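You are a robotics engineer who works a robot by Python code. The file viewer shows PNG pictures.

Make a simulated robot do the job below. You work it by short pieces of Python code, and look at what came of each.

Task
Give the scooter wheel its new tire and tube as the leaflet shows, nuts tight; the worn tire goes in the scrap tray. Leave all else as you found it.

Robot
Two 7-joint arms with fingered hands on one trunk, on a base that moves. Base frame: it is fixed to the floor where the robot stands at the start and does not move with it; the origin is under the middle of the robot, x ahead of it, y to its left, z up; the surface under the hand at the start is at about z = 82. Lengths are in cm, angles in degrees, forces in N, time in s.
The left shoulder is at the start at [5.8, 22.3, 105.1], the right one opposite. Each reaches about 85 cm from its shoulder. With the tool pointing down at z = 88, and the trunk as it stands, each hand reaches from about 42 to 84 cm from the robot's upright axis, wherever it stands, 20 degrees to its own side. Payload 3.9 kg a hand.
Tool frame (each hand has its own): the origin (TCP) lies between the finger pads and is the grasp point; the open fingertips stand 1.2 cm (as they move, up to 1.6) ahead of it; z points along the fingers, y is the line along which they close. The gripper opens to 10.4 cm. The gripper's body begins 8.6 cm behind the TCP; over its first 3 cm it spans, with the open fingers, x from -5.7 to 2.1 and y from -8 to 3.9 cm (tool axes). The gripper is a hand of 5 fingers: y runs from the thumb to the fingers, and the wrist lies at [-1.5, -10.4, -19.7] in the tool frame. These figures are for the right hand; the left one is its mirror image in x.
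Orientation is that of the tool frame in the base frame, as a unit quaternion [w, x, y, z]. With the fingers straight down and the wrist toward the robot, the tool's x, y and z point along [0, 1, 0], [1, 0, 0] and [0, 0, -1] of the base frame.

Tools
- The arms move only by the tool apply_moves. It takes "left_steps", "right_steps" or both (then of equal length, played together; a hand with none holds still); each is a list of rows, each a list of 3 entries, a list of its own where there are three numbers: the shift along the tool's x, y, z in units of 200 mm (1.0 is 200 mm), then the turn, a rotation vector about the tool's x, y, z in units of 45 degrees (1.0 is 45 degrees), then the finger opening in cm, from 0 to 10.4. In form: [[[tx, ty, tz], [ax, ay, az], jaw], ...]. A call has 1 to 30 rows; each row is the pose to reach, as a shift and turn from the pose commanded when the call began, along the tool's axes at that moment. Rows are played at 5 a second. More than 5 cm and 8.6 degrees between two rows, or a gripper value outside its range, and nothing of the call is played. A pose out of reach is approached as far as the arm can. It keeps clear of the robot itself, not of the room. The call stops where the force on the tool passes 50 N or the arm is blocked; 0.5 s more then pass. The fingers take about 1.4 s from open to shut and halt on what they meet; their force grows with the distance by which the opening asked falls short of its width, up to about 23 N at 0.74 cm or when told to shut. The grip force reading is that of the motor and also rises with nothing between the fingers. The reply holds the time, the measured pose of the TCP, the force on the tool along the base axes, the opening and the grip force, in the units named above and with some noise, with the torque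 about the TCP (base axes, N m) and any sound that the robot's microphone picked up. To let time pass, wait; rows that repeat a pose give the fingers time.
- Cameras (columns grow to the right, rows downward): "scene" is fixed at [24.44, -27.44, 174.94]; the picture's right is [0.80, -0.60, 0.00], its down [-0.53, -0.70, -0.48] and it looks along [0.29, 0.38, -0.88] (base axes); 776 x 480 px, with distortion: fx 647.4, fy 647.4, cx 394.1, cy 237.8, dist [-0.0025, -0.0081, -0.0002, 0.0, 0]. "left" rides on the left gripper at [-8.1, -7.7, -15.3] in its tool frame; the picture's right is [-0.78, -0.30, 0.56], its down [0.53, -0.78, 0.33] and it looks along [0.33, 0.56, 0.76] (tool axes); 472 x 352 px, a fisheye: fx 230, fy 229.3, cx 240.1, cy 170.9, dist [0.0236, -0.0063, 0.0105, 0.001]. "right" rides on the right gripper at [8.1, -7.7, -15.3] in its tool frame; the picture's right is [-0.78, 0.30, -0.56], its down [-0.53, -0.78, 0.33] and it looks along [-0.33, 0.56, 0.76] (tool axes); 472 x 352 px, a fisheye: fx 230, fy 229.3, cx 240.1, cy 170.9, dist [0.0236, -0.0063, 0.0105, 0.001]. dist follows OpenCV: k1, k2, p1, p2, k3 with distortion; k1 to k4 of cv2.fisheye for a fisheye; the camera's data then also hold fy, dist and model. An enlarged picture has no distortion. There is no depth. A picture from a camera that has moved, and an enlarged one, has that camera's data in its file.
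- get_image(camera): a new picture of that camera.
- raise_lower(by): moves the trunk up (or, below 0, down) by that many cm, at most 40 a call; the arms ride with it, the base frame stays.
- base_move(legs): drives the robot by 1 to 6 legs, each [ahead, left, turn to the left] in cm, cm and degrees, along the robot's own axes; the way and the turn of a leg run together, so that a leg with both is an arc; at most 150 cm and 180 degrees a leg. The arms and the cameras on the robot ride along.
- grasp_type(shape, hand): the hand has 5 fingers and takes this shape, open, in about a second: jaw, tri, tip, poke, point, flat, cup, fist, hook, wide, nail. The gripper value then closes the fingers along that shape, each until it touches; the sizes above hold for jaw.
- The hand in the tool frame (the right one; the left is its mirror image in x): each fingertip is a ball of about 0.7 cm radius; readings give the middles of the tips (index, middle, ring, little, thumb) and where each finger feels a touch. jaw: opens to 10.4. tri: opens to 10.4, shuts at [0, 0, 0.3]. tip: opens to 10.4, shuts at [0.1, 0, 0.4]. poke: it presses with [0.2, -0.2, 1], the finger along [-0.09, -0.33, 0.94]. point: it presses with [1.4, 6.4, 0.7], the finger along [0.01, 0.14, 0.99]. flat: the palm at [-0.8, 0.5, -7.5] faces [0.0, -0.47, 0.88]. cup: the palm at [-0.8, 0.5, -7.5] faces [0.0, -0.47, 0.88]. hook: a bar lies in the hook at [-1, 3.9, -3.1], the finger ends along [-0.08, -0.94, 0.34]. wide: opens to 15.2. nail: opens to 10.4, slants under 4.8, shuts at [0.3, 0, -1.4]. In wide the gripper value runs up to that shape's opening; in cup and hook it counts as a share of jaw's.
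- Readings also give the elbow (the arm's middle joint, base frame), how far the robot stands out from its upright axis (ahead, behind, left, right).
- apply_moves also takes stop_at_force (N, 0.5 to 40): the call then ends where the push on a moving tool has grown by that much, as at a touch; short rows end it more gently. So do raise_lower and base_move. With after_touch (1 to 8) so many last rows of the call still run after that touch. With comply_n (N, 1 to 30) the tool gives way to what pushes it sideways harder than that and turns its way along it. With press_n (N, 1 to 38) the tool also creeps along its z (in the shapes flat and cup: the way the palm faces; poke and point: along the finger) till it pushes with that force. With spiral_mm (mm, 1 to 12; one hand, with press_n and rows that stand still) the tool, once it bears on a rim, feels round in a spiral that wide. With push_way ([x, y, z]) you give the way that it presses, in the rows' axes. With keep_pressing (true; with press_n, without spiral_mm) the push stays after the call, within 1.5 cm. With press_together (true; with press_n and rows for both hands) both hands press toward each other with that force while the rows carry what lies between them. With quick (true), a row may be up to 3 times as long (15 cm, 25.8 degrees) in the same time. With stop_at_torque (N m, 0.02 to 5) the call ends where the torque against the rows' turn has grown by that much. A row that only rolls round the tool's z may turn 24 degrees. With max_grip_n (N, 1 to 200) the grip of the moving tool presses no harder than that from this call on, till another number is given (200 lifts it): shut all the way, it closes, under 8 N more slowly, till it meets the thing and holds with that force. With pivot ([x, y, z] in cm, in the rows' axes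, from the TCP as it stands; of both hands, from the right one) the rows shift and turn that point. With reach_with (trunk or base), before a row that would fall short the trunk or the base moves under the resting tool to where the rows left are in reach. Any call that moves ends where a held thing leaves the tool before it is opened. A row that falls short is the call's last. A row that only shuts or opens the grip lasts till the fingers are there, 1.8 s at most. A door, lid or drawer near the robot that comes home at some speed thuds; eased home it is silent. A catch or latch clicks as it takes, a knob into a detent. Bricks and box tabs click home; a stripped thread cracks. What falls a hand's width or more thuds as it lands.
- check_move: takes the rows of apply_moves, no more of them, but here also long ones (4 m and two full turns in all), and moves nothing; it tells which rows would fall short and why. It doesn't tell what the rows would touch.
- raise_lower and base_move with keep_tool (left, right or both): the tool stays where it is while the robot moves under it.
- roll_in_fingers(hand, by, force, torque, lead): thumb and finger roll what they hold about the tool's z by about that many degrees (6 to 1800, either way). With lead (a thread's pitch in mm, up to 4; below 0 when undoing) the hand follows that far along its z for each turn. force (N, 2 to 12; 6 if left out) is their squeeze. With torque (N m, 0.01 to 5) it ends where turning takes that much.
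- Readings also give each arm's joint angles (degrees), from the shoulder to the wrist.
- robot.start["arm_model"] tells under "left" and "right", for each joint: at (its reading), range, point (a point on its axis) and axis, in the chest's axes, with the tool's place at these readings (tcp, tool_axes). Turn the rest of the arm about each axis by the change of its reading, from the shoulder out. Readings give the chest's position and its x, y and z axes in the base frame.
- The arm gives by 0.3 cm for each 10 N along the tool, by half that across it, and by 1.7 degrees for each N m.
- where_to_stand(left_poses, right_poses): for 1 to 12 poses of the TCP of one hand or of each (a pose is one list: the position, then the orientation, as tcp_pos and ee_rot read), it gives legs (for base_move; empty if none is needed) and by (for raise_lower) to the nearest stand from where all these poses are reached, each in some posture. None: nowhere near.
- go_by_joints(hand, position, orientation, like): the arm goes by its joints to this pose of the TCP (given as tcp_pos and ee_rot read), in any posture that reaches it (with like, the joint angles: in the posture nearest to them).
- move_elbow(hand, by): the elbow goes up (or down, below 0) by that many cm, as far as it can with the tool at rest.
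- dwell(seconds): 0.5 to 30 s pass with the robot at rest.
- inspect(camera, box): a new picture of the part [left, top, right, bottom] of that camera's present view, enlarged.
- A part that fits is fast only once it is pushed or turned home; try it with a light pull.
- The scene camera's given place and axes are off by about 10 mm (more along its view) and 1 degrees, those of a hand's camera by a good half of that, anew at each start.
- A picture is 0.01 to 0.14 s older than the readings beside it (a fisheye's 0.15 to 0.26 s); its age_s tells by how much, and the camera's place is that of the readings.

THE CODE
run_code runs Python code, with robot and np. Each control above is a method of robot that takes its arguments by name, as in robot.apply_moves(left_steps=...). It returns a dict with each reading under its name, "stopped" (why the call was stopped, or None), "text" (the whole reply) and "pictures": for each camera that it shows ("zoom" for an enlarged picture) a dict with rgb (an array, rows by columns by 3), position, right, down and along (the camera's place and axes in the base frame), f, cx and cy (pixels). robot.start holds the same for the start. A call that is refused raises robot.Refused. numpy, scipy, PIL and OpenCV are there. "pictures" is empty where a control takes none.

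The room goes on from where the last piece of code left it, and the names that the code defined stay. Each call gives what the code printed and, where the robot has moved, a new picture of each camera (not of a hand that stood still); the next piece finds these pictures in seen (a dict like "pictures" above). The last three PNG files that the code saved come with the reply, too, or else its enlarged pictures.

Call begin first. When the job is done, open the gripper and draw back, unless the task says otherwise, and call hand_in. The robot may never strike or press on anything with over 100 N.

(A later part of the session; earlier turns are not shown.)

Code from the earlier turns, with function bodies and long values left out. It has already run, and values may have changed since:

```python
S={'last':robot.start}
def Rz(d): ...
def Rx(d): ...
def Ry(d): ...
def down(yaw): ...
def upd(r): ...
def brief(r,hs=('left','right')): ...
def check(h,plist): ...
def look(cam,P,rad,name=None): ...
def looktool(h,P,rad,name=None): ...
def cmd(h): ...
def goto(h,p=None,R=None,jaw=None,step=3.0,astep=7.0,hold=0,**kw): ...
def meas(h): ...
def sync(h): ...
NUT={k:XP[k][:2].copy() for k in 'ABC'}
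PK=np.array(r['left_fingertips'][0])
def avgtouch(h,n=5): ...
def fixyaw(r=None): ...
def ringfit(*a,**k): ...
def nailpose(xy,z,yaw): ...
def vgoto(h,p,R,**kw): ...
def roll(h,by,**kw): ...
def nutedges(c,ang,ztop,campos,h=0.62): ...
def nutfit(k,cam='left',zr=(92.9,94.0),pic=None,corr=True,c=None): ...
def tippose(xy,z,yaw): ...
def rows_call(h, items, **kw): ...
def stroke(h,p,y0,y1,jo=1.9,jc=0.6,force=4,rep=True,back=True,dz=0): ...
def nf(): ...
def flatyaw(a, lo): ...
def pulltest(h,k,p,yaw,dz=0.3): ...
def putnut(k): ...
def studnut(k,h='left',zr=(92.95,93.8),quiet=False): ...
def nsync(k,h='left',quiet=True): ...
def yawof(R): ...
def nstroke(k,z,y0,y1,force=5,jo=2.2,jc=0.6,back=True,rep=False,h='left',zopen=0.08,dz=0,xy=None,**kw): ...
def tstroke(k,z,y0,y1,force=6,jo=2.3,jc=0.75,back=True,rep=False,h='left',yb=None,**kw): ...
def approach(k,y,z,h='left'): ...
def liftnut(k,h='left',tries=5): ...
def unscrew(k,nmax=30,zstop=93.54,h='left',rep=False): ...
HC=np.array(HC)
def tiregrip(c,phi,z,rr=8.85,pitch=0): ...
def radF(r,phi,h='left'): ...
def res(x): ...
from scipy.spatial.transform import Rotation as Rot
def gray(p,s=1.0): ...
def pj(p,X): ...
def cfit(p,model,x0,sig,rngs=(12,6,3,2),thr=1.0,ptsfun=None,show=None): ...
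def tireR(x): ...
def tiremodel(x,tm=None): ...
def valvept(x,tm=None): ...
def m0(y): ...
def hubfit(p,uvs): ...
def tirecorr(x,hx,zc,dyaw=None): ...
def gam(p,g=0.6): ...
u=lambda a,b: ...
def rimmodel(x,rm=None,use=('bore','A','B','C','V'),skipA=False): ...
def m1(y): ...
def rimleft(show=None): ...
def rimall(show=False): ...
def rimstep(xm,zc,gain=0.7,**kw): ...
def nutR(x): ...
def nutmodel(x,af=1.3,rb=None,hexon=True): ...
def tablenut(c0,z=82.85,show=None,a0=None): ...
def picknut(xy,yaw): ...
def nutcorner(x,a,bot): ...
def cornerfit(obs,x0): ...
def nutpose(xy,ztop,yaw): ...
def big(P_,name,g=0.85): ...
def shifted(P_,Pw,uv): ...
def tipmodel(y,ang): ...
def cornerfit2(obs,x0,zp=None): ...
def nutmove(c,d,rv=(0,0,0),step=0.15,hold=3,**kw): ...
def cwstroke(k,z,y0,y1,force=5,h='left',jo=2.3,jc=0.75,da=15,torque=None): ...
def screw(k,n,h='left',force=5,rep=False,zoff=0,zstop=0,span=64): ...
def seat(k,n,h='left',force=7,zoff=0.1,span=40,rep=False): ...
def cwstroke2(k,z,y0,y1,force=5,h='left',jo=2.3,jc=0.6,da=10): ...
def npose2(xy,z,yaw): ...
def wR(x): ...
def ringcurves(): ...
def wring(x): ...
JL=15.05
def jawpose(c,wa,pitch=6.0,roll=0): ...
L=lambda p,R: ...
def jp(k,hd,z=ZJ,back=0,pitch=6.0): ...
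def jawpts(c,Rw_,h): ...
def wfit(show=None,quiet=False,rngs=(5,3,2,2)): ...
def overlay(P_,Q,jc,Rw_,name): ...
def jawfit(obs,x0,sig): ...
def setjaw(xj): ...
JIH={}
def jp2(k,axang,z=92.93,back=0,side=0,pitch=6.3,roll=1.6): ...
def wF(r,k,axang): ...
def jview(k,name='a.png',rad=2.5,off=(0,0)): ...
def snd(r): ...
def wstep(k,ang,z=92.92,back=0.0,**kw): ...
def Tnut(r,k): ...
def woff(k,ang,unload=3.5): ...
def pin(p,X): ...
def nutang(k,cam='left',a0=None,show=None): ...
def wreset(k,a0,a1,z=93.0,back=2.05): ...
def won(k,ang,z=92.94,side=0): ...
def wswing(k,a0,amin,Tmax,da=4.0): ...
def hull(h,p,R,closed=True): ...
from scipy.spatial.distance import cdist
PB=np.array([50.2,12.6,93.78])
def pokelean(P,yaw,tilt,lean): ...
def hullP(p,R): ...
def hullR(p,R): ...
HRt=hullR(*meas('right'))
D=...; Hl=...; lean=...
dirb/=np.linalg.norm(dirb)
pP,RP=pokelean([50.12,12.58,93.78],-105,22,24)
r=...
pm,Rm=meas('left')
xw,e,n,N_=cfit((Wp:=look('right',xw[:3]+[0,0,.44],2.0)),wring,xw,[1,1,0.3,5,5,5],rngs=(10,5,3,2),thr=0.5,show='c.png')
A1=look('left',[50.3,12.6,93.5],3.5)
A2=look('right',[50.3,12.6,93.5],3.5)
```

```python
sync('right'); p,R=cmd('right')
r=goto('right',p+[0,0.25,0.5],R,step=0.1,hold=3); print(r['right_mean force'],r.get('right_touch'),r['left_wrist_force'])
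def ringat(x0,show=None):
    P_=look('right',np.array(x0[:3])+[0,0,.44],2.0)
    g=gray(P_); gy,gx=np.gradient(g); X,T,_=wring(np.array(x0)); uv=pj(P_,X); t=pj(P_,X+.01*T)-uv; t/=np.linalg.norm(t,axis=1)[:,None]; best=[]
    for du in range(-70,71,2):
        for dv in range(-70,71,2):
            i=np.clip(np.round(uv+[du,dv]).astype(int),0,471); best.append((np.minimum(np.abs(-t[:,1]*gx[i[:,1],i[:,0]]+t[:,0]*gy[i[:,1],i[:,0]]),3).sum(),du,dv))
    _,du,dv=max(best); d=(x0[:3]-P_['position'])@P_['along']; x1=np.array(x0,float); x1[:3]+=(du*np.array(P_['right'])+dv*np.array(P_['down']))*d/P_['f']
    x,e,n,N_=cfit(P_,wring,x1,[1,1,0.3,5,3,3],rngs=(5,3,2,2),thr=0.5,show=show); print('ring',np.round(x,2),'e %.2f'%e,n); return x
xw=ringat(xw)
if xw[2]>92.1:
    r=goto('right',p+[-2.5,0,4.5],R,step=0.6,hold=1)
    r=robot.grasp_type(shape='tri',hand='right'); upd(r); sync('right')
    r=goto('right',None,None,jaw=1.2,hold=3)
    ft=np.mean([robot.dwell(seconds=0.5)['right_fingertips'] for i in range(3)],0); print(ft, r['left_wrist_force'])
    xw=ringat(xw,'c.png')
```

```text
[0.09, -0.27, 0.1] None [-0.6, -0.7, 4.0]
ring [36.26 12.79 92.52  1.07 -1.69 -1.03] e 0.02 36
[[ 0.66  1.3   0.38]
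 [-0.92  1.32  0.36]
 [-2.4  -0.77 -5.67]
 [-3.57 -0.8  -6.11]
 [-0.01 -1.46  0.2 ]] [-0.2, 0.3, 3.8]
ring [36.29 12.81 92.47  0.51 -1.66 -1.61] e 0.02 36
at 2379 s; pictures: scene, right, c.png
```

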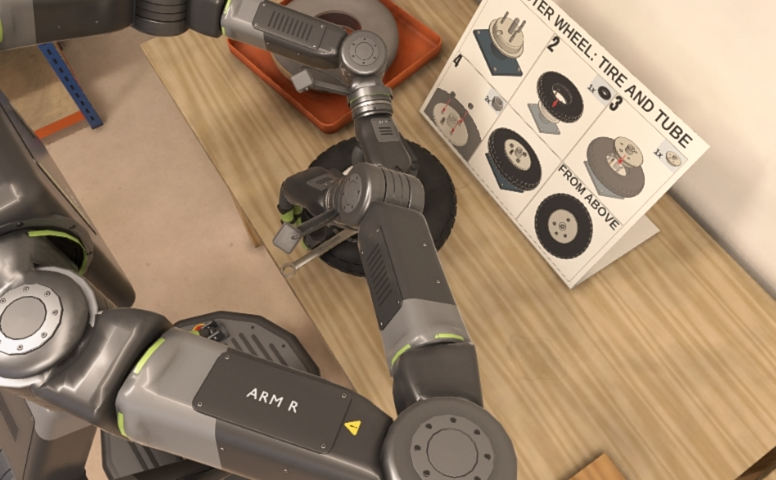

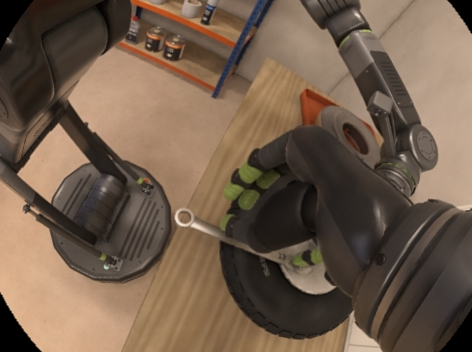

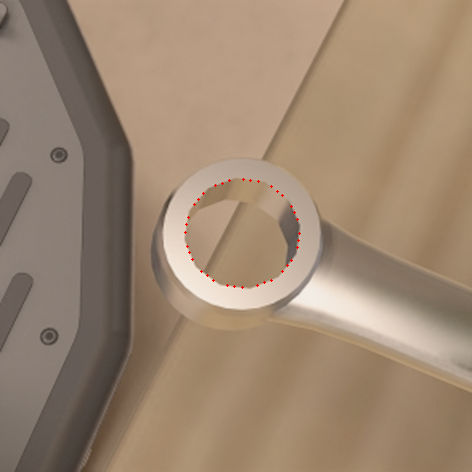

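```python
def trigrip(xw,d=4.6,dz=-0.21):
    Rw_=wR(xw); n=np.array([-0.012,-0.049,1]); n/=np.linalg.norm(n)
    ax=np.cross(n,[0,0,1]); Q=Rot.from_rotvec(ax/np.linalg.norm(ax)*np.arcsin(np.linalg.norm(ax))).as_matrix()
    R=Rw_@np.diag([-1.,1,-1])@Q
    return xw[:3]+Rw_@[d,0,dz]-R@np.array([-0.08,-0.15,0.30]),R
xg=np.array([36.28,12.8,92.49,0.6,-1.68,-1.15])
pg,Rg=trigrip(xg); print(pg,Rg)
r=goto('right',pg+[0,0,2.0],Rg,jaw=2.1,step=0.6,astep=3,hold=3); print(r['stopped'])
xw=ringat(xw); pm=meas('right')[0]; pc=cmd('right')[0]; print(pm-pc)
xg[:3]=xw[:3]; pg,Rg=trigrip(xg); off=pc-pm
r=goto('right',pg+off,Rg,step=0.15,hold=3,stop_at_force=2.5); print(r['stopped'],r.get('right_touch'),r['left_wrist_force'])
xw=ringat(xw); xg[:3]=xw[:3]; pg2,_=trigrip(xg); print('error',meas('right')[0]-pg2)
A2=looktool('right',[1,0,0.3],3.5); big(A2,'b.png')
A1=look('left',[41,12.7,92.7],4); big(A1,'a.png')
```

```text
[40.801 12.843 92.722] [[-1.     0.019  0.018]
 [ 0.02   0.998  0.059]
 [-0.017  0.059 -0.998]]
None
ring [36.17 12.77 92.4   1.13 -1.71 -0.79] e 0.03 35
[-0.07   0.112  0.087]
None None [-0.2, 0.8, 4.5]
ring [36.27 12.89 92.64  1.2  -1.72 -1.7 ] e 0.03 36
error [-0.006 -0.207 -0.227]
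at 2385 s; pictures: scene, right, b.png, a.png
```

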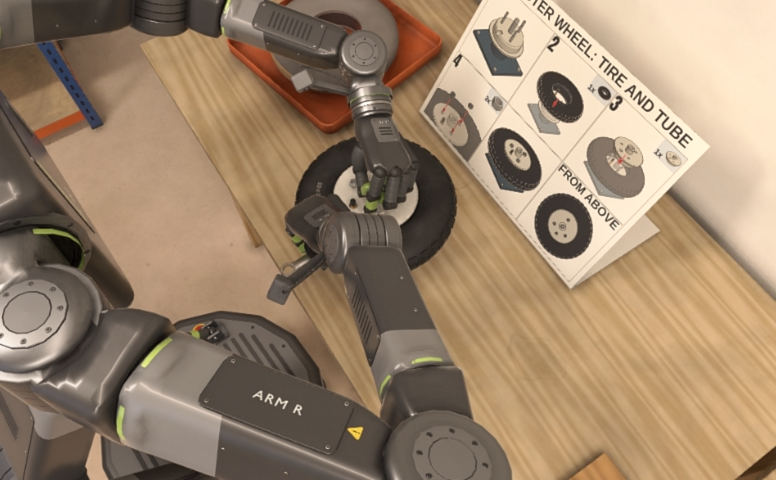

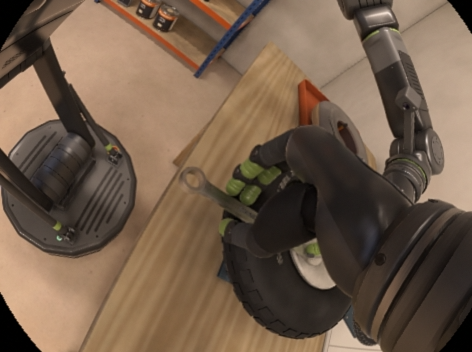

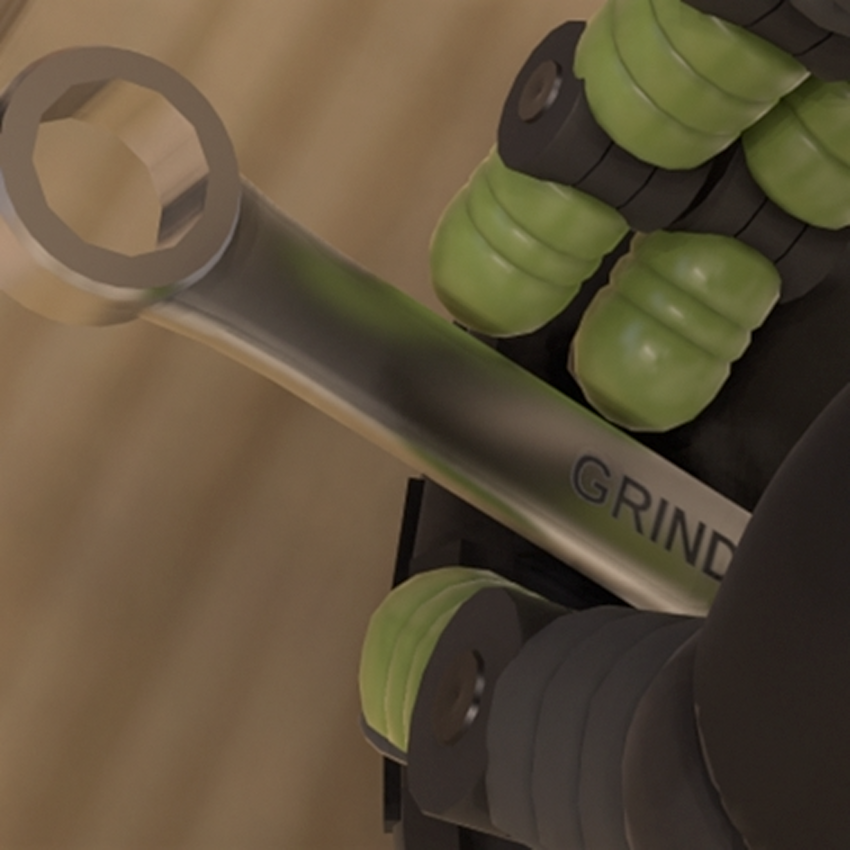

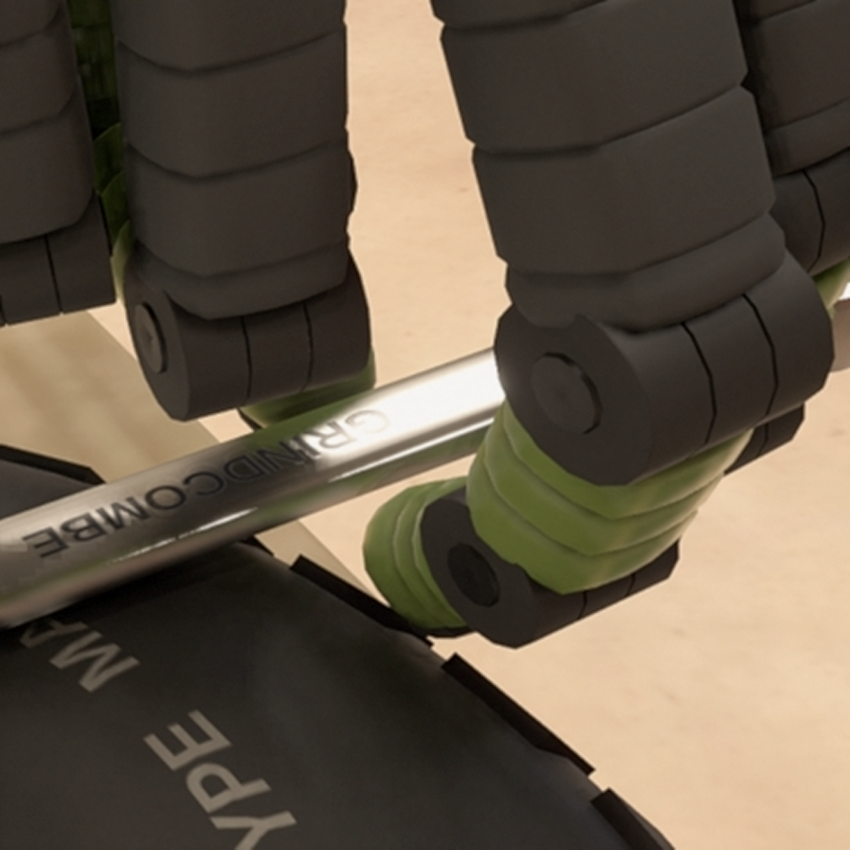

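```python
p,R=cmd('right')
r=goto('right',p+[0,0.17,0.15],R,step=0.1,hold=3)
xw=ringat(xw); xg[:3]=xw[:3]; pg2,_=trigrip(xg); print('error',meas('right')[0]-pg2,meas('right')[0],cmd('right')[0])
r=goto('right',None,None,jaw=0,hold=4,max_grip_n=4); print(r['right_gripper_width'],r['right_gripper_force'],r.get('right_mean force'),r['left_wrist_force']); avgtouch('right',6)
ft=np.mean([robot.dwell(seconds=0.5)['right_fingertips'] for i in range(2)],0); print(ft)
xw=ringat(xw); xg[:3]=xw[:3]; pg2,_=trigrip(xg); print('error',meas('right')[0]-pg2)
A2=looktool('right',[1,0,0.3],3.5); big(A2,'b.png')
A1=look('left',[41,12.7,92.7],4); big(A1,'a.png')
```

```text
ring [36.17 12.89 92.56  1.1  -1.7  -1.75] e 0.03 36
error [0.017 0.002 0.022] [40.707 12.934 92.815] [40.764 12.869 92.693]
0.68 4.0 [-0.18, 0.19, 0.02] [0.2, 0.4, 3.7]
  touch [[0.92, 0.61, 0.52], [-0.79, 0.57, 0.42], None, None, [-0.03, -0.68, 0.41]] F [-0.2   -0.067  0.65 ] w 0.66
[[ 0.86  1.19  0.46]
 [-0.86  1.17  0.38]
 [-2.41 -0.64 -6.19]
 [-3.59 -0.53 -6.86]
 [-0.08 -1.23  0.33]]
ring [36.17 13.03 92.69  0.37 -0.79 -2.23] e 0.02 36
error [ 0.023 -0.141 -0.074]
at 2393 s; pictures: scene, right, b.png, a.png
```

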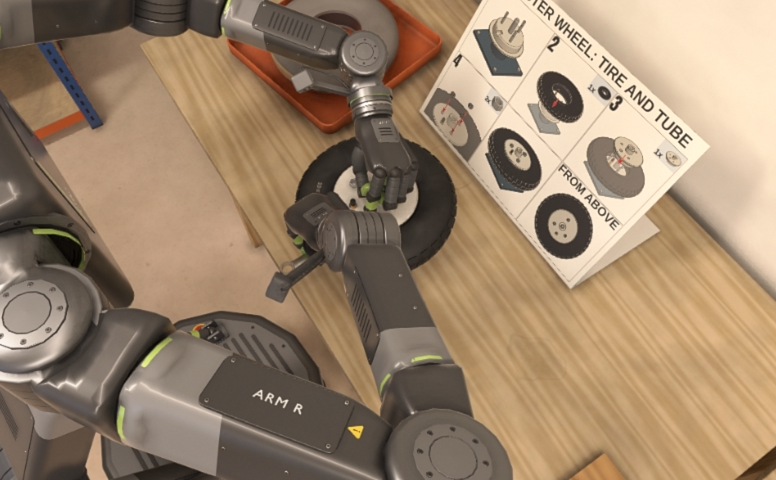

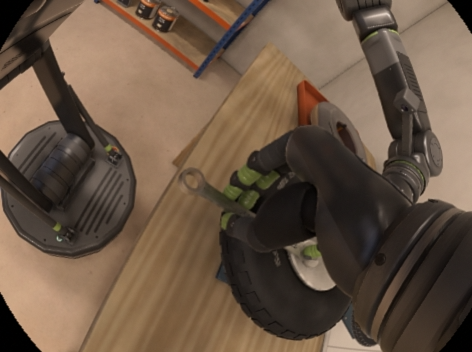

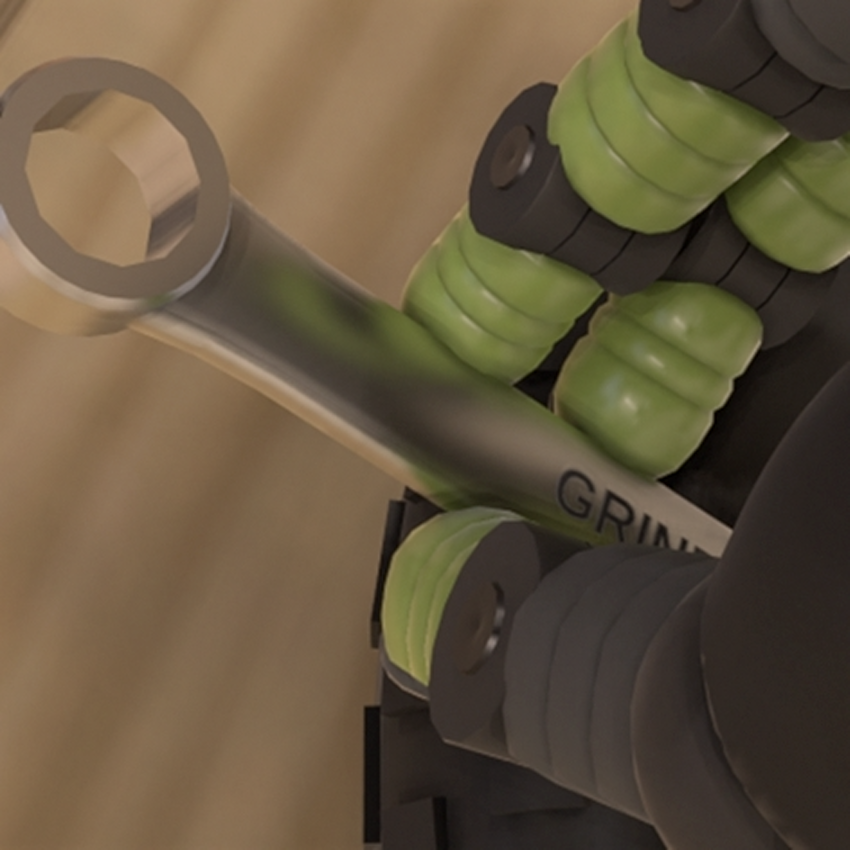

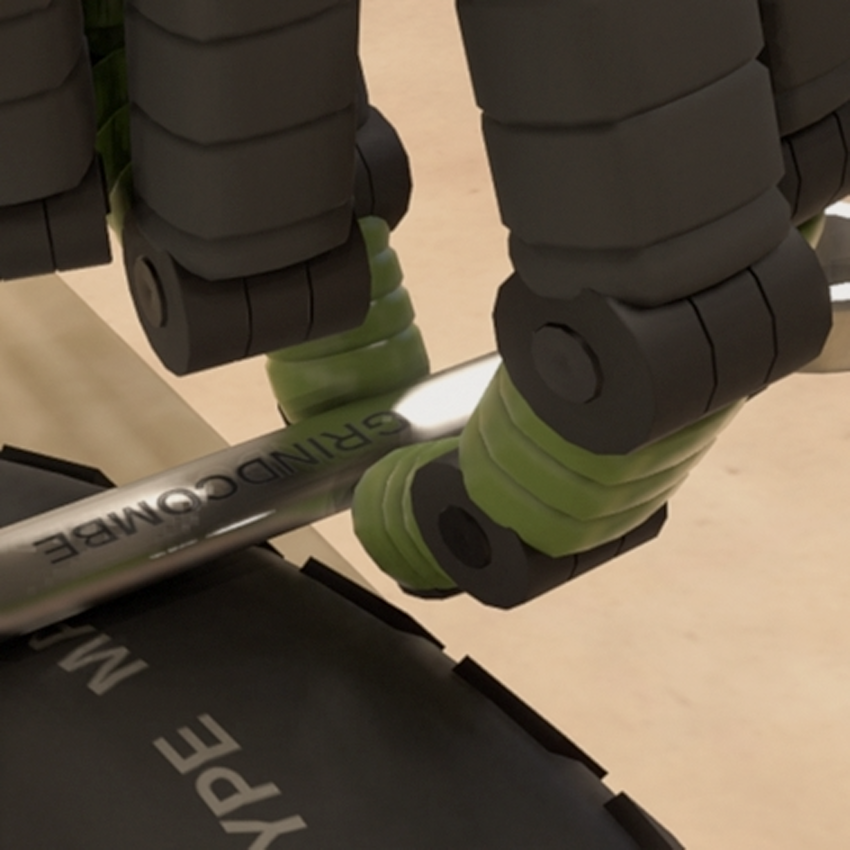

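```python
r=goto('right',None,None,jaw=0,hold=4,max_grip_n=10); print(r['right_gripper_width'],r['right_gripper_force'],r.get('right_mean force'),r['left_wrist_force']); avgtouch('right',6)
xw=ringat(xw); xg[:3]=xw[:3]; pg2,_=trigrip(xg); print('error',meas('right')[0]-pg2)
p,R=cmd('left')
r=goto('left',p+[0,0,0.6],R,step=0.1,hold=1)
r=goto('left',p+[4,3,7],R,step=1.0,hold=1)
r=goto('left',np.array([58,24,100.]),down(-105),step=2,astep=6,hold=3)
print(r['right_mean force']); avgtouch('right',4)
xw=ringat(xw); pm,Rm=meas('right'); WIH={'p':Rm.T@(xw[:3]-pm),'R':Rm.T@wR(xw)}; print(WIH)
JL_=look('left',[*NUT['B'][:2],93.1],3); big(JL_,'a.png')
```

```text
0.66 10.1 [-0.23, 0.03, 0.17] [0.7, 0.5, 2.8]
  touch [[0.85, 0.59, 0.38], [-0.92, 0.59, 0.28], None, None, [-0.01, -0.71, 0.39]] F [-0.433  0.183 -0.217] w 0.63
ring [36.18 12.99 92.69  0.48 -0.89 -2.4 ] e 0.02 36
error [ 0.021 -0.111 -0.077]
[-0.7, 0.2, 0.36]
  touch [[0.93, 0.59, 0.41], [-0.93, 0.58, 0.32], None, None, [-0.02, -0.68, 0.4]] F [ 0.075 -0.4   -0.225] w 0.65
ring [36.19 12.98 92.69  0.59 -0.87 -2.14] e 0.04 36
{'p': array([ 4.543, -0.045,  0.074]), 'R': array([[-1.   , -0.015, -0.001],
       [-0.015,  0.999,  0.049],
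       [-0.   ,  0.049, -0.999]])}
at 2405 s; pictures: scene, left, a.png
```

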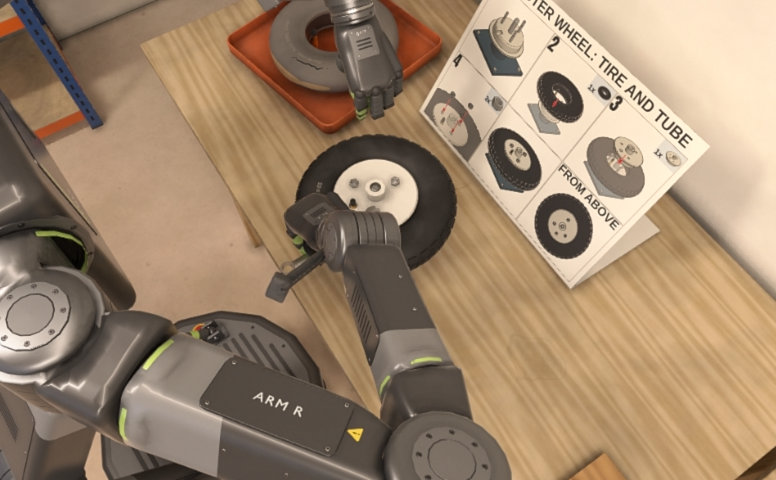

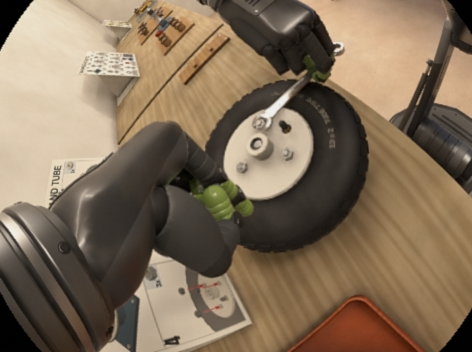

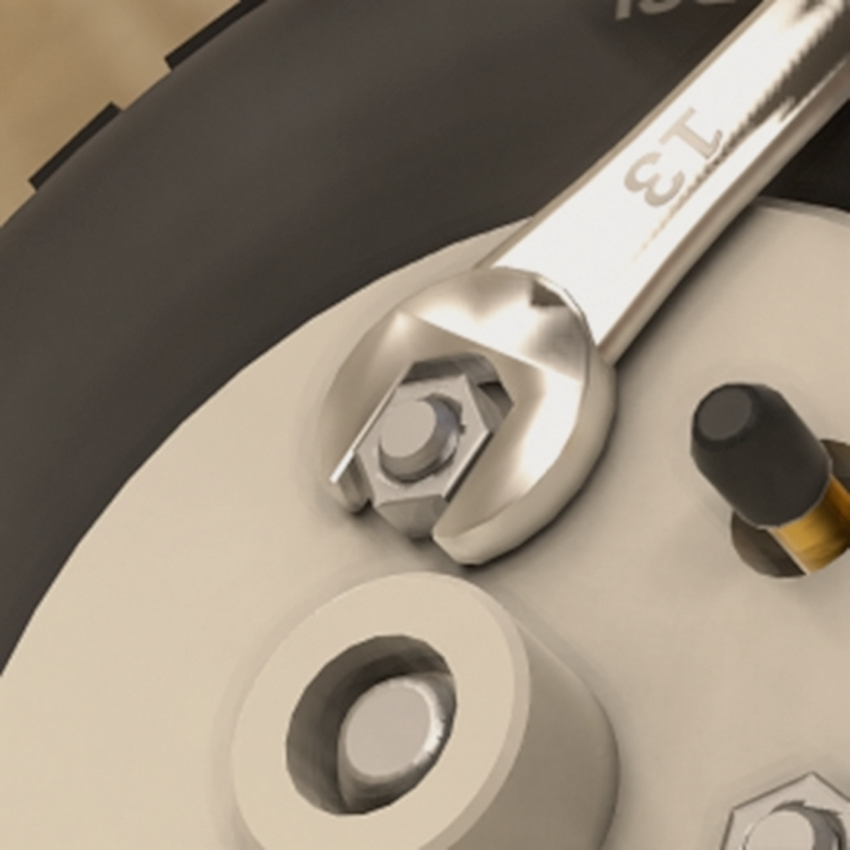

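```python
k='B'; TIP=np.r_[NUT[k][:2],93.31]
QL=shifted(JL_,TIP,u(407,439)); LSH=QL['position']-JL_['position']
o1=(QL,[(3,1,u(412,362)),(1,1,u(514,408)),(4,1,u(334,483)),(0,1,u(434,533))])
xj,rs=jawfit([o1],np.r_[51.25,12.5,92.78,0.5,-0.85,-2.0],np.array([9,9,0.02,0.3,0.2,0.5])); print(xj,rs)
setjaw(xj)
ZW=92.79; PIT=0.0
def jp2(k,axang,z=None,back=0,side=0,pitch=None,roll=0.0):
    z=ZW if z is None else z; pitch=PIT if pitch is None else pitch
    ax=np.array([np.cos(np.radians(axang)),np.sin(np.radians(axang)),0]); nx=np.array([-ax[1],ax[0],0])
    Rw_=Rz(axang-15)@Ry(pitch)@Rx(roll); R=Rw_@JIH['R'].T
    return np.r_[NUT[k][:2],z]-back*ax+side*nx-R@JIH['p'],R
def wstep(k,ang,z=None,back=0.0,**kw):
    r=goto('right',*jp2(k,ang,z,back),step=0.3,astep=1.5,hold=4,**kw); print('%.1f'%ang,wF(r,k,ang),snd(r)); return r
ang=xj[5]+15
r=goto('right',*jp2(k,ang,None,0.03),step=0.08,astep=0.4,hold=3,stop_at_force=2.5); print(wF(r,k,ang))
jview(k,'b.png',3)
ang,T=wswing(k,ang,-11,0.8,da=3)
jview(k,'a.png',3); xw,e,ih=wfit()
```

```text
[51.216 12.536 92.78   0.328 -0.839 -2.105] [ 1.2  0.9  0.2 -1.  -0.4  1.  -0.9 -0.8]
Fax -2.8 Fside -0.4 Fz -1.0 Tnut -0.01 w 0.64 gf 9.5 tz [0.37, 0.41, None, None, 0.35] stopped in row 6 (right hand): the force on the tool changed by as much as was asked; the commanded pose now lies on the row's line, as far along as the tool got
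9.9 Fax -3.7 Fside -0.7 Fz 0.0 Tnut -0.01 w 0.64 gf 10.1 tz [0.43, 0.4, None, None, 0.44]  []
6.9 Fax -4.0 Fside -2.9 Fz -0.2 Tnut 0.25 w 0.61 gf 10.4 tz [0.37, 0.32, None, None, 0.45]  []
3.9 Fax -3.7 Fside -6.0 Fz 1.6 Tnut 0.64 w 0.56 gf 10.3 tz [0.43, 0.69, None, None, 0.41]  []
1.9 Fax -3.6 Fside -4.5 Fz 1.2 Tnut 0.45 w 0.46 gf 9.7 tz [0.37, 0.6, None, None, 0.34]  []
-0.1 Fax -4.0 Fside -5.5 Fz 2.5 Tnut 0.53 w 0.39 gf 9.6 tz [0.43, 0.64, None, None, 0.42]  []
-2.1 Fax -4.2 Fside -6.3 Fz 2.9 Tnut 0.61 w 0.39 gf 9.5 tz [0.39, 0.71, None, None, 0.29]  []
-4.1 Fax -4.0 Fside -6.8 Fz 3.1 Tnut 0.74 w 0.58 gf 10.2 tz [0.37, 0.75, None, None, 0.37]  []
-6.1 Fax -3.8 Fside -6.6 Fz 3.2 Tnut 0.66 w 0.59 gf 9.6 tz [0.43, 0.75, None, None, 0.4]  []
-8.1 Fax -3.0 Fside -7.1 Fz 3.4 Tnut 0.76 w 0.61 gf 10.4 tz [0.38, 0.7, None, None, 0.46]  []
-10.1 Fax -3.5 Fside -7.6 Fz 3.6 Tnut 0.76 w 0.61 gf 9.7 tz [0.37, 0.59, None, None, 0.36]  []
wrench [ 37.71  18.74  92.91   0.13  -0.04 -24.61] change [-0.06 -0.23 -0.01 -0.08  0.15  0.43] e 0.05 36
at 2420 s; pictures: scene, right, b.png, a.png
```

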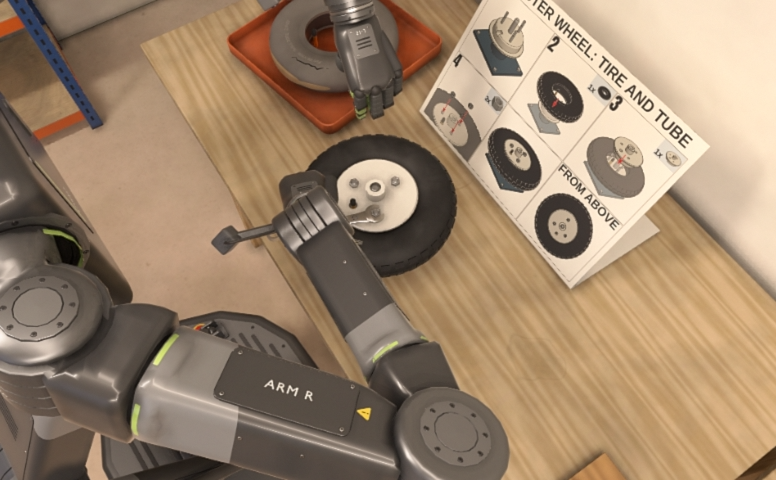

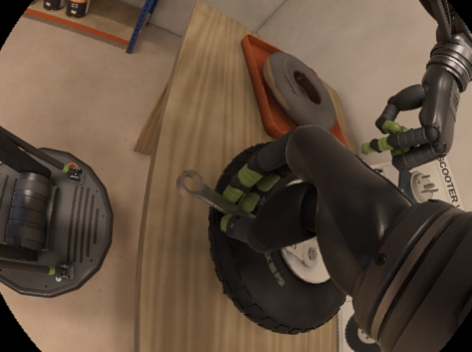

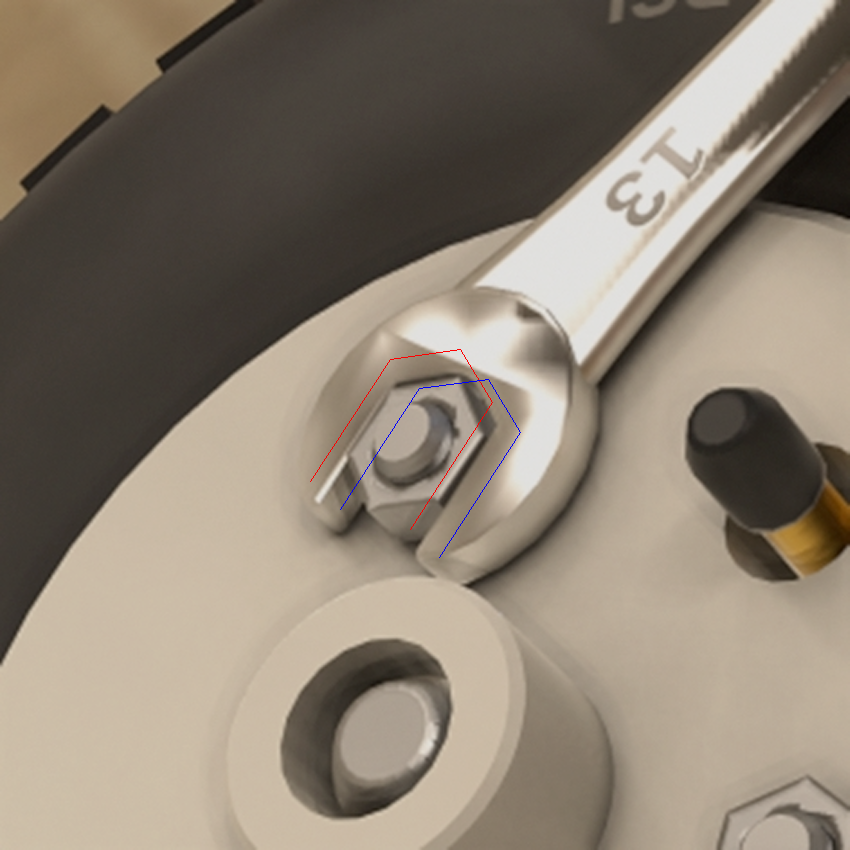

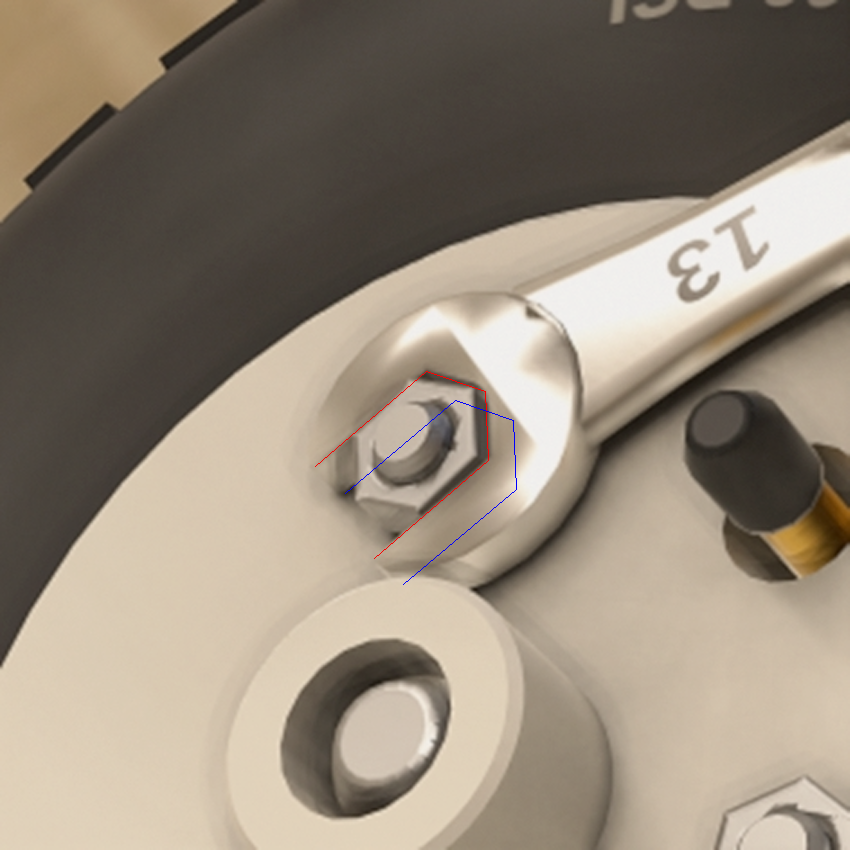

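```python
import inspect as _ins
r=wstep('B',ang+2.0,back=0.1)
r=wstep('B',ang+4.0,back=0.1)
r=wstep('B',ang+5.5,back=0.15)
T_=avgtouch('right',3)
jview('B','a.png',3.0)
xw,e,ih=wfit('b.png')
brief(r)
```

```text
-8.1 Fax -2.6 Fside -2.4 Fz 4.0 Tnut 0.26 w 0.68 gf 10.6 tz [0.39, 0.86, None, None, 0.33]  []
-6.1 Fax -2.0 Fside 0.3 Fz 4.8 Tnut -0.06 w 0.51 gf 10.5 tz [0.49, 1.01, None, None, 0.34]  []
-4.6 Fax -2.0 Fside 1.6 Fz 4.1 Tnut -0.24 w 0.55 gf 9.3 tz [0.44, 0.93, None, None, 0.47]  []
  touch [[0.88, 0.69, 0.5], [-1.12, 0.89, 0.89], None, None, [0.02, -0.56, 0.45]] F [-1.333  2.     4.633] w 0.55
wrench [ 37.57  18.18  92.76  -0.29   0.11 -22.01] change [ 0.12  0.29 -0.16 -1.35  0.32 -2.4 ] e 0.18 36
left pos [ 57.88  24.09 100.14] z [ 0. -0. -1.] yaw -105.1 F [0.1, 0.2, 0.0] T [-0.02, -0.01, -0.03] w 0.0 gf 0.0 J [86.4, 21.7, -94.4, 79.0, 118.3, -60.4, -57.2]
right pos [41.68 16.45 93.12] z [ 0.024  0.061 -0.998] yaw 71.2 F [-1.2, 2.3, 4.4] T [0.08, -0.05, -0.08] w 0.55 gf 9.3 J [78.4, 57.2, -107.2, 131.9, 57.5, -34.6, 13.0]
t 2424.2 stopped None ['right_touch: [[0.85, 0.72, 0.44], [-1.15, 0.91, 0.93], -, -, [0.04, -0.64, 0.47]]']
at 2426 s; pictures: scene, right, a.png, b.png
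```

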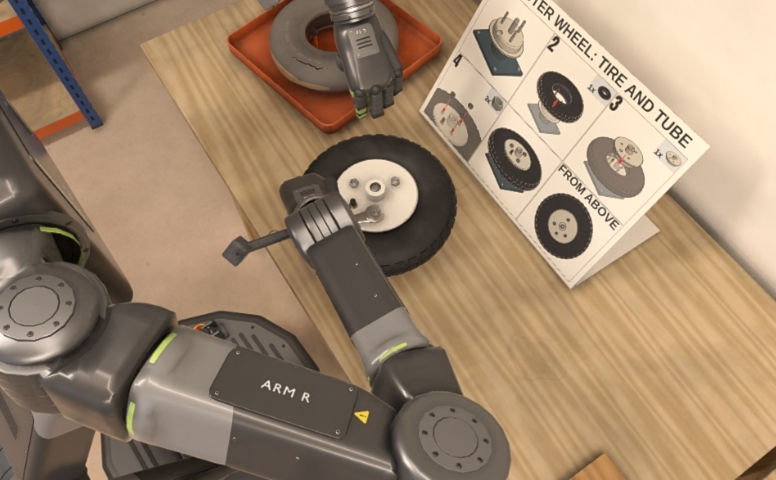

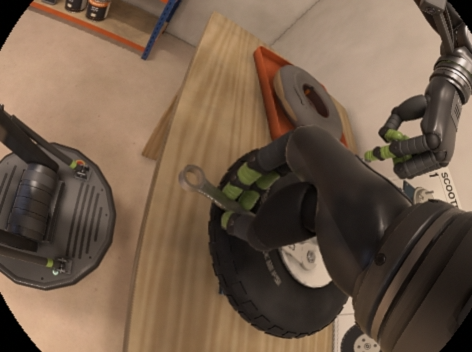

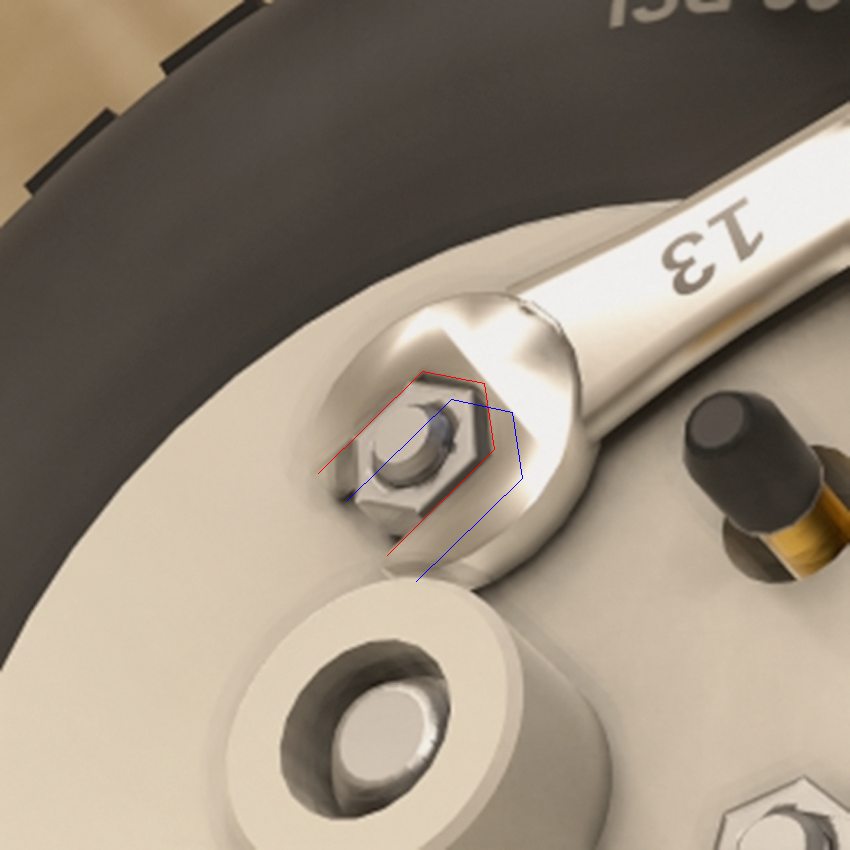

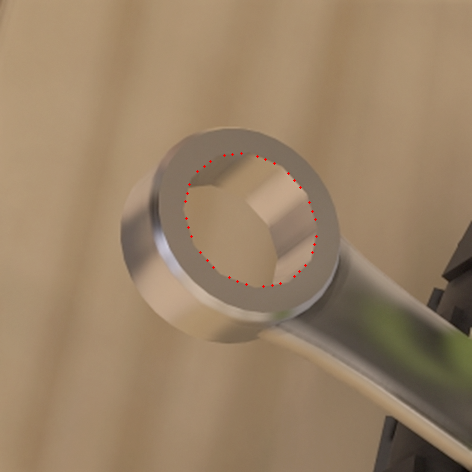

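```python
for pt in (0.7,1.5):
    r=goto('right',*jp2('B',ang+4.5,None,0.15,pitch=pt),step=0.15,astep=0.8,hold=3); print(pt,wF(r,'B',ang+4.5))
T_=avgtouch('right',3)
xw,e,ih=wfit('b.png'); print(ih, WIH)
```

```text
0.7 Fax -2.0 Fside 0.5 Fz 2.5 Tnut -0.09 w 0.55 gf 10.1 tz [0.42, 0.8, None, None, 0.38] 
1.5 Fax -1.0 Fside -0.1 Fz 0.9 Tnut -0.02 w 0.51 gf 10.3 tz [0.52, 0.62, None, None, 0.4] 
  touch [[0.94, 0.67, 0.51], [-0.88, 0.69, 0.61], None, None, [0.0, -0.61, 0.42]] F [-1.133 -0.1    0.733] w 0.51
wrench [ 37.39  18.11  93.02  -0.54   0.6  -21.95] change [-0.02  0.14 -0.16 -0.93 -0.63 -1.23] e 0.06 35
(array([4.604, 0.069, 0.246]), array([[-0.999, -0.037,  0.01 ],
       [-0.036,  0.997,  0.065],
       [-0.012,  0.065, -0.998]])) {'p': array([ 4.543, -0.045,  0.074]), 'R': array([[-1.   , -0.015, -0.001],
       [-0.015,  0.999,  0.049],
       [-0.   ,  0.049, -0.999]])}
at 2429 s; pictures: scene, b.png
```

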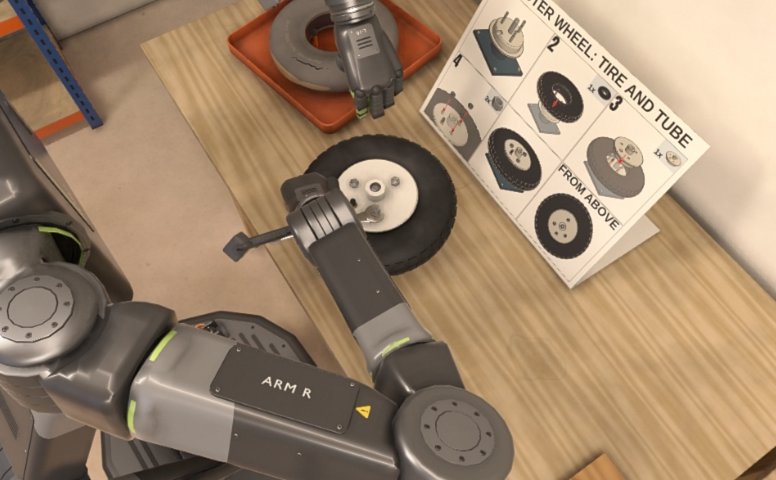

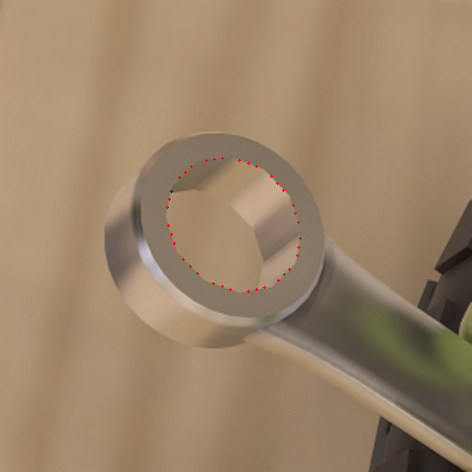

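```python
print(xg,pg2,pP,PB,dirb,lean,D, HRt if np.size(HRt)<30 else np.shape(HRt))
print(S['last']['text'])
```

```text
[36.178 12.99  92.688  0.6   -1.68  -1.15 ] [40.698 13.034 92.92 ] [50.398 12.661 93.918] [50.2  12.6  93.78] [0.549 0.35  0.759] 25 [[ 2.934  2.835  2.8   ... 21.069 23.425 23.998]
 [ 3.945  3.805  3.71  ... 20.589 23.081 23.469]
 [ 5.294  5.146  5.032 ... 20.172 22.792 22.989]
 ...
 [19.874 19.516 19.161 ... 24.532 27.109 25.64 ]
 [20.082 19.691 19.302 ... 26.983 29.601 28.285]
 [21.063 20.692 20.324 ... 26.381 29.099 27.524]] (396, 3)
time: 2429.3
left_tcp_pos: [57.9, 24.02, 100.14]
left_ee_rot: [0.0, 0.991, -0.131, 0.0]
left_wrist_force: [-0.4, -0.4, 0.2]
left_mean force: [-0.44, -0.04, -0.3]
left_wrist_torque: [-0.01, 0.0, -0.01]
left_gripper_width: 0.0
left_gripper_force: 0.0
left_shape: poke
left_fingertips: [[-0.24, 0.12, 0.32], [0.98, -0.36, -4.64], [2.51, -0.68, -5.52], [3.72, -0.86, -6.05], [-0.63, -0.29, -4.13]]
left_joint angles: [86.4, 21.6, -94.4, 79.0, 118.3, -60.3, -57.2]
left_elbow: [44.07, 58.22, 123.43]
right_tcp_pos: [41.7, 16.48, 93.18]
right_ee_rot: [-0.006, 0.173, 0.984, 0.028]
right_wrist_force: [-0.9, 0.5, 0.5]
right_mean force: [-1.06, -0.21, 0.47]
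right_wrist_torque: [0.0, -0.02, -0.05]
right_gripper_width: 0.51
right_gripper_force: 9.7
right_shape: tri
right_fingertips: [[0.88, 1.04, 0.56], [-0.83, 1.16, 0.37], [-2.42, -0.35, -6.44], [-3.7, -0.56, -7.17], [-0.05, -1.15, 0.33]]
right_touch: [[0.99, 0.66, 0.44], [-0.92, 0.68, 0.61], -, -, [0.03, -0.59, 0.46]]
right_joint angles: [80.0, 56.6, -108.7, 131.5, 58.6, -34.4, 14.5]
right_elbow: [32.09, -23.05, 121.66]
trunk travel left (down, up): [-36.9, 2.2]
robot x, y, heading: [12.05, 26.28, -0.1]
stands out: [55.8, 31.9, 39.3, 55.7]
chest position: [9.17, 25.67, 125.49]
chest axes: [[1.0, -0.0021, -0.0037], [0.0021, 1.0, 0.0008], [0.0037, -0.0008, 1.0]]
at 2429 s; pictures: none, as the robot has not moved
```

```python
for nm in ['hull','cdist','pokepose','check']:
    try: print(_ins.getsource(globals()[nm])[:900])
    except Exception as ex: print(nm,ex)
print(type(hullP),np.shape(hullP),np.shape(hullR),np.shape(Hl),PK)
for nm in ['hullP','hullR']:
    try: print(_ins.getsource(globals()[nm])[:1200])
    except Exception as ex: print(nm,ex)
```

```text
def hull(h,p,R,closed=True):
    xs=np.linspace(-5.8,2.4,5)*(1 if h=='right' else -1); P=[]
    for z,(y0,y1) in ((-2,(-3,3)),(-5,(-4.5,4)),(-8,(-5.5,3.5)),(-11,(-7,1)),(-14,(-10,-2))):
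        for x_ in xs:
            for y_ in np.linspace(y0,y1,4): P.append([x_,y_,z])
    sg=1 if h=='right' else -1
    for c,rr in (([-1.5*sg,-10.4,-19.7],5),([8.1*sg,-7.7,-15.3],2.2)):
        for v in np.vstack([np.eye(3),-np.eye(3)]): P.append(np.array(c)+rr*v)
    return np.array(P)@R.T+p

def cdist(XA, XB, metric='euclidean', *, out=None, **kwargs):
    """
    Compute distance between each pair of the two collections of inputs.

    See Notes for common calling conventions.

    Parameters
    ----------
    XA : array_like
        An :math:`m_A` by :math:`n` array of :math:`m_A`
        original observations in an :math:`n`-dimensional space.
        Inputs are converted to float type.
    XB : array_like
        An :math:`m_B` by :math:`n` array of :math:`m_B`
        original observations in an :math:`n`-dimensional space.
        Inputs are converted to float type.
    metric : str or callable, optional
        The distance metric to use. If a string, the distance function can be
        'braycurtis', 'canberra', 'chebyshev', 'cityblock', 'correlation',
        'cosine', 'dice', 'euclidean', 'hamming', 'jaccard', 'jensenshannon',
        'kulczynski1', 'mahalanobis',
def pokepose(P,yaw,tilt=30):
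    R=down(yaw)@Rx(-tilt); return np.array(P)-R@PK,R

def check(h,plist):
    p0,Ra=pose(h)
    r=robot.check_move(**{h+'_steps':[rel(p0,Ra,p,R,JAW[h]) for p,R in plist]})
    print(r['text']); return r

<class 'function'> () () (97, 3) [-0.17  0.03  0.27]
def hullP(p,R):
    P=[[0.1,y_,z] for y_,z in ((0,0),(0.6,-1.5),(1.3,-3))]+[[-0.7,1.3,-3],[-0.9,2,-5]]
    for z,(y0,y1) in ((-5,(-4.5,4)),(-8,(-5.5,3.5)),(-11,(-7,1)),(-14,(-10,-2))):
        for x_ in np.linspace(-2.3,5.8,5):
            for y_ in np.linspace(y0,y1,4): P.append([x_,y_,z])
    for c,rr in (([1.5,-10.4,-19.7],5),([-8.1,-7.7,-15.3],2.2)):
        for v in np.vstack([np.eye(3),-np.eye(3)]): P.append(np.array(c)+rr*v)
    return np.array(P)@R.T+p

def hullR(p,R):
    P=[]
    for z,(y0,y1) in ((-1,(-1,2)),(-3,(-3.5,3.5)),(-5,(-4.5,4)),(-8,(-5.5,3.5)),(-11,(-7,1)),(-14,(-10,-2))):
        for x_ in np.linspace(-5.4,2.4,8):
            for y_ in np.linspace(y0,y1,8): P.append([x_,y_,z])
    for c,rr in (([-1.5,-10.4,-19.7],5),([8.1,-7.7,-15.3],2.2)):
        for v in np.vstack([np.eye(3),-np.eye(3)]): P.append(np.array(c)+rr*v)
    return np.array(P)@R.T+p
at 2429 s; pictures: none, as the robot has not moved
```

```python
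pr_now,Rr_now=cmd('right')
wa_=xw[5]
PB2=np.r_[NUT['B'][:2]-1.37*np.array([np.cos(np.radians(wa_)),np.sin(np.radians(wa_))]),93.78]
print(PB2)
for yw_,tl,ln_ in ((-105,22,24),(-105,22,30),(-115,22,26),(-120,25,28),(-110,28,28)):
    p_,R_=pokelean(PB2,yw_,tl,ln_)
    Hl_=hullP(p_,R_); Hr_=hullR(pr_now,Rr_now)
    fd=R_@np.array([-0.09,0.33,-0.94]); 
    bd=min(np.hypot(*(PB2+fd*s_-np.r_[HC[:2],0])[:2]) for s_ in np.arange(0,2.0,0.1))
    print(yw_,tl,ln_,'clear %.1f'%cdist(Hl_,Hr_).min(),'minz',np.sort(Hl_[:,2])[:7].round(1),'xmax %.1f'%Hl_[:,0].max(),'boss %.1f'%bd,fd.round(2))
# previous
p_,R_=pokelean(PB,-105,22,24); print('before',cdist(hullP(p_,R_),hullR(*trigrip(xg))).min())
p_,R_=pokelean(PB2,-105,22,24); check('left',[(p_+[0,0,4],R_),(p_,R_)])
print(trigrip(xw)[0],pr_now)
```

```text
[50.299 13.136 93.78 ]
-105 22 24 clear 3.0 minz [93.7 93.9 94.5 94.9 95.3 95.4 95.7] xmax 66.2 boss 3.6 [0.34 0.07 0.94]
-105 22 30 clear 3.5 minz [92.9 93.8 93.8 94.1 94.7 94.8 95.1] xmax 67.0 boss 3.4 [0.43 0.07 0.9 ]
-115 22 26 clear 3.8 minz [93.1 93.9 93.9 94.6 94.7 94.9 95.3] xmax 68.7 boss 3.5 [0.38 0.08 0.92]
-120 25 28 clear 4.2 minz [92.4 93.2 93.8 93.9 94.  94.1 94.7] xmax 69.7 boss 3.3 [0.44 0.13 0.89]
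-110 28 28 clear 3.6 minz [92.3 93.2 93.8 93.9 93.9 94.1 94.8] xmax 67.4 boss 3.3 [0.43 0.17 0.89]
before 4.493087865375897
every row is in reach
left fingertips at the last pose, as now bent (base frame): [[50.3, 13.1, 93.8], [53.6, 15.1, 97.2], [55.4, 15.3, 97.1], [56.7, 15.2, 97.1], [52.0, 15.2, 97.3]]
[41.633 16.542 93.065] [41.619 16.269 93.13 ]
at 2429 s; pictures: scene
```

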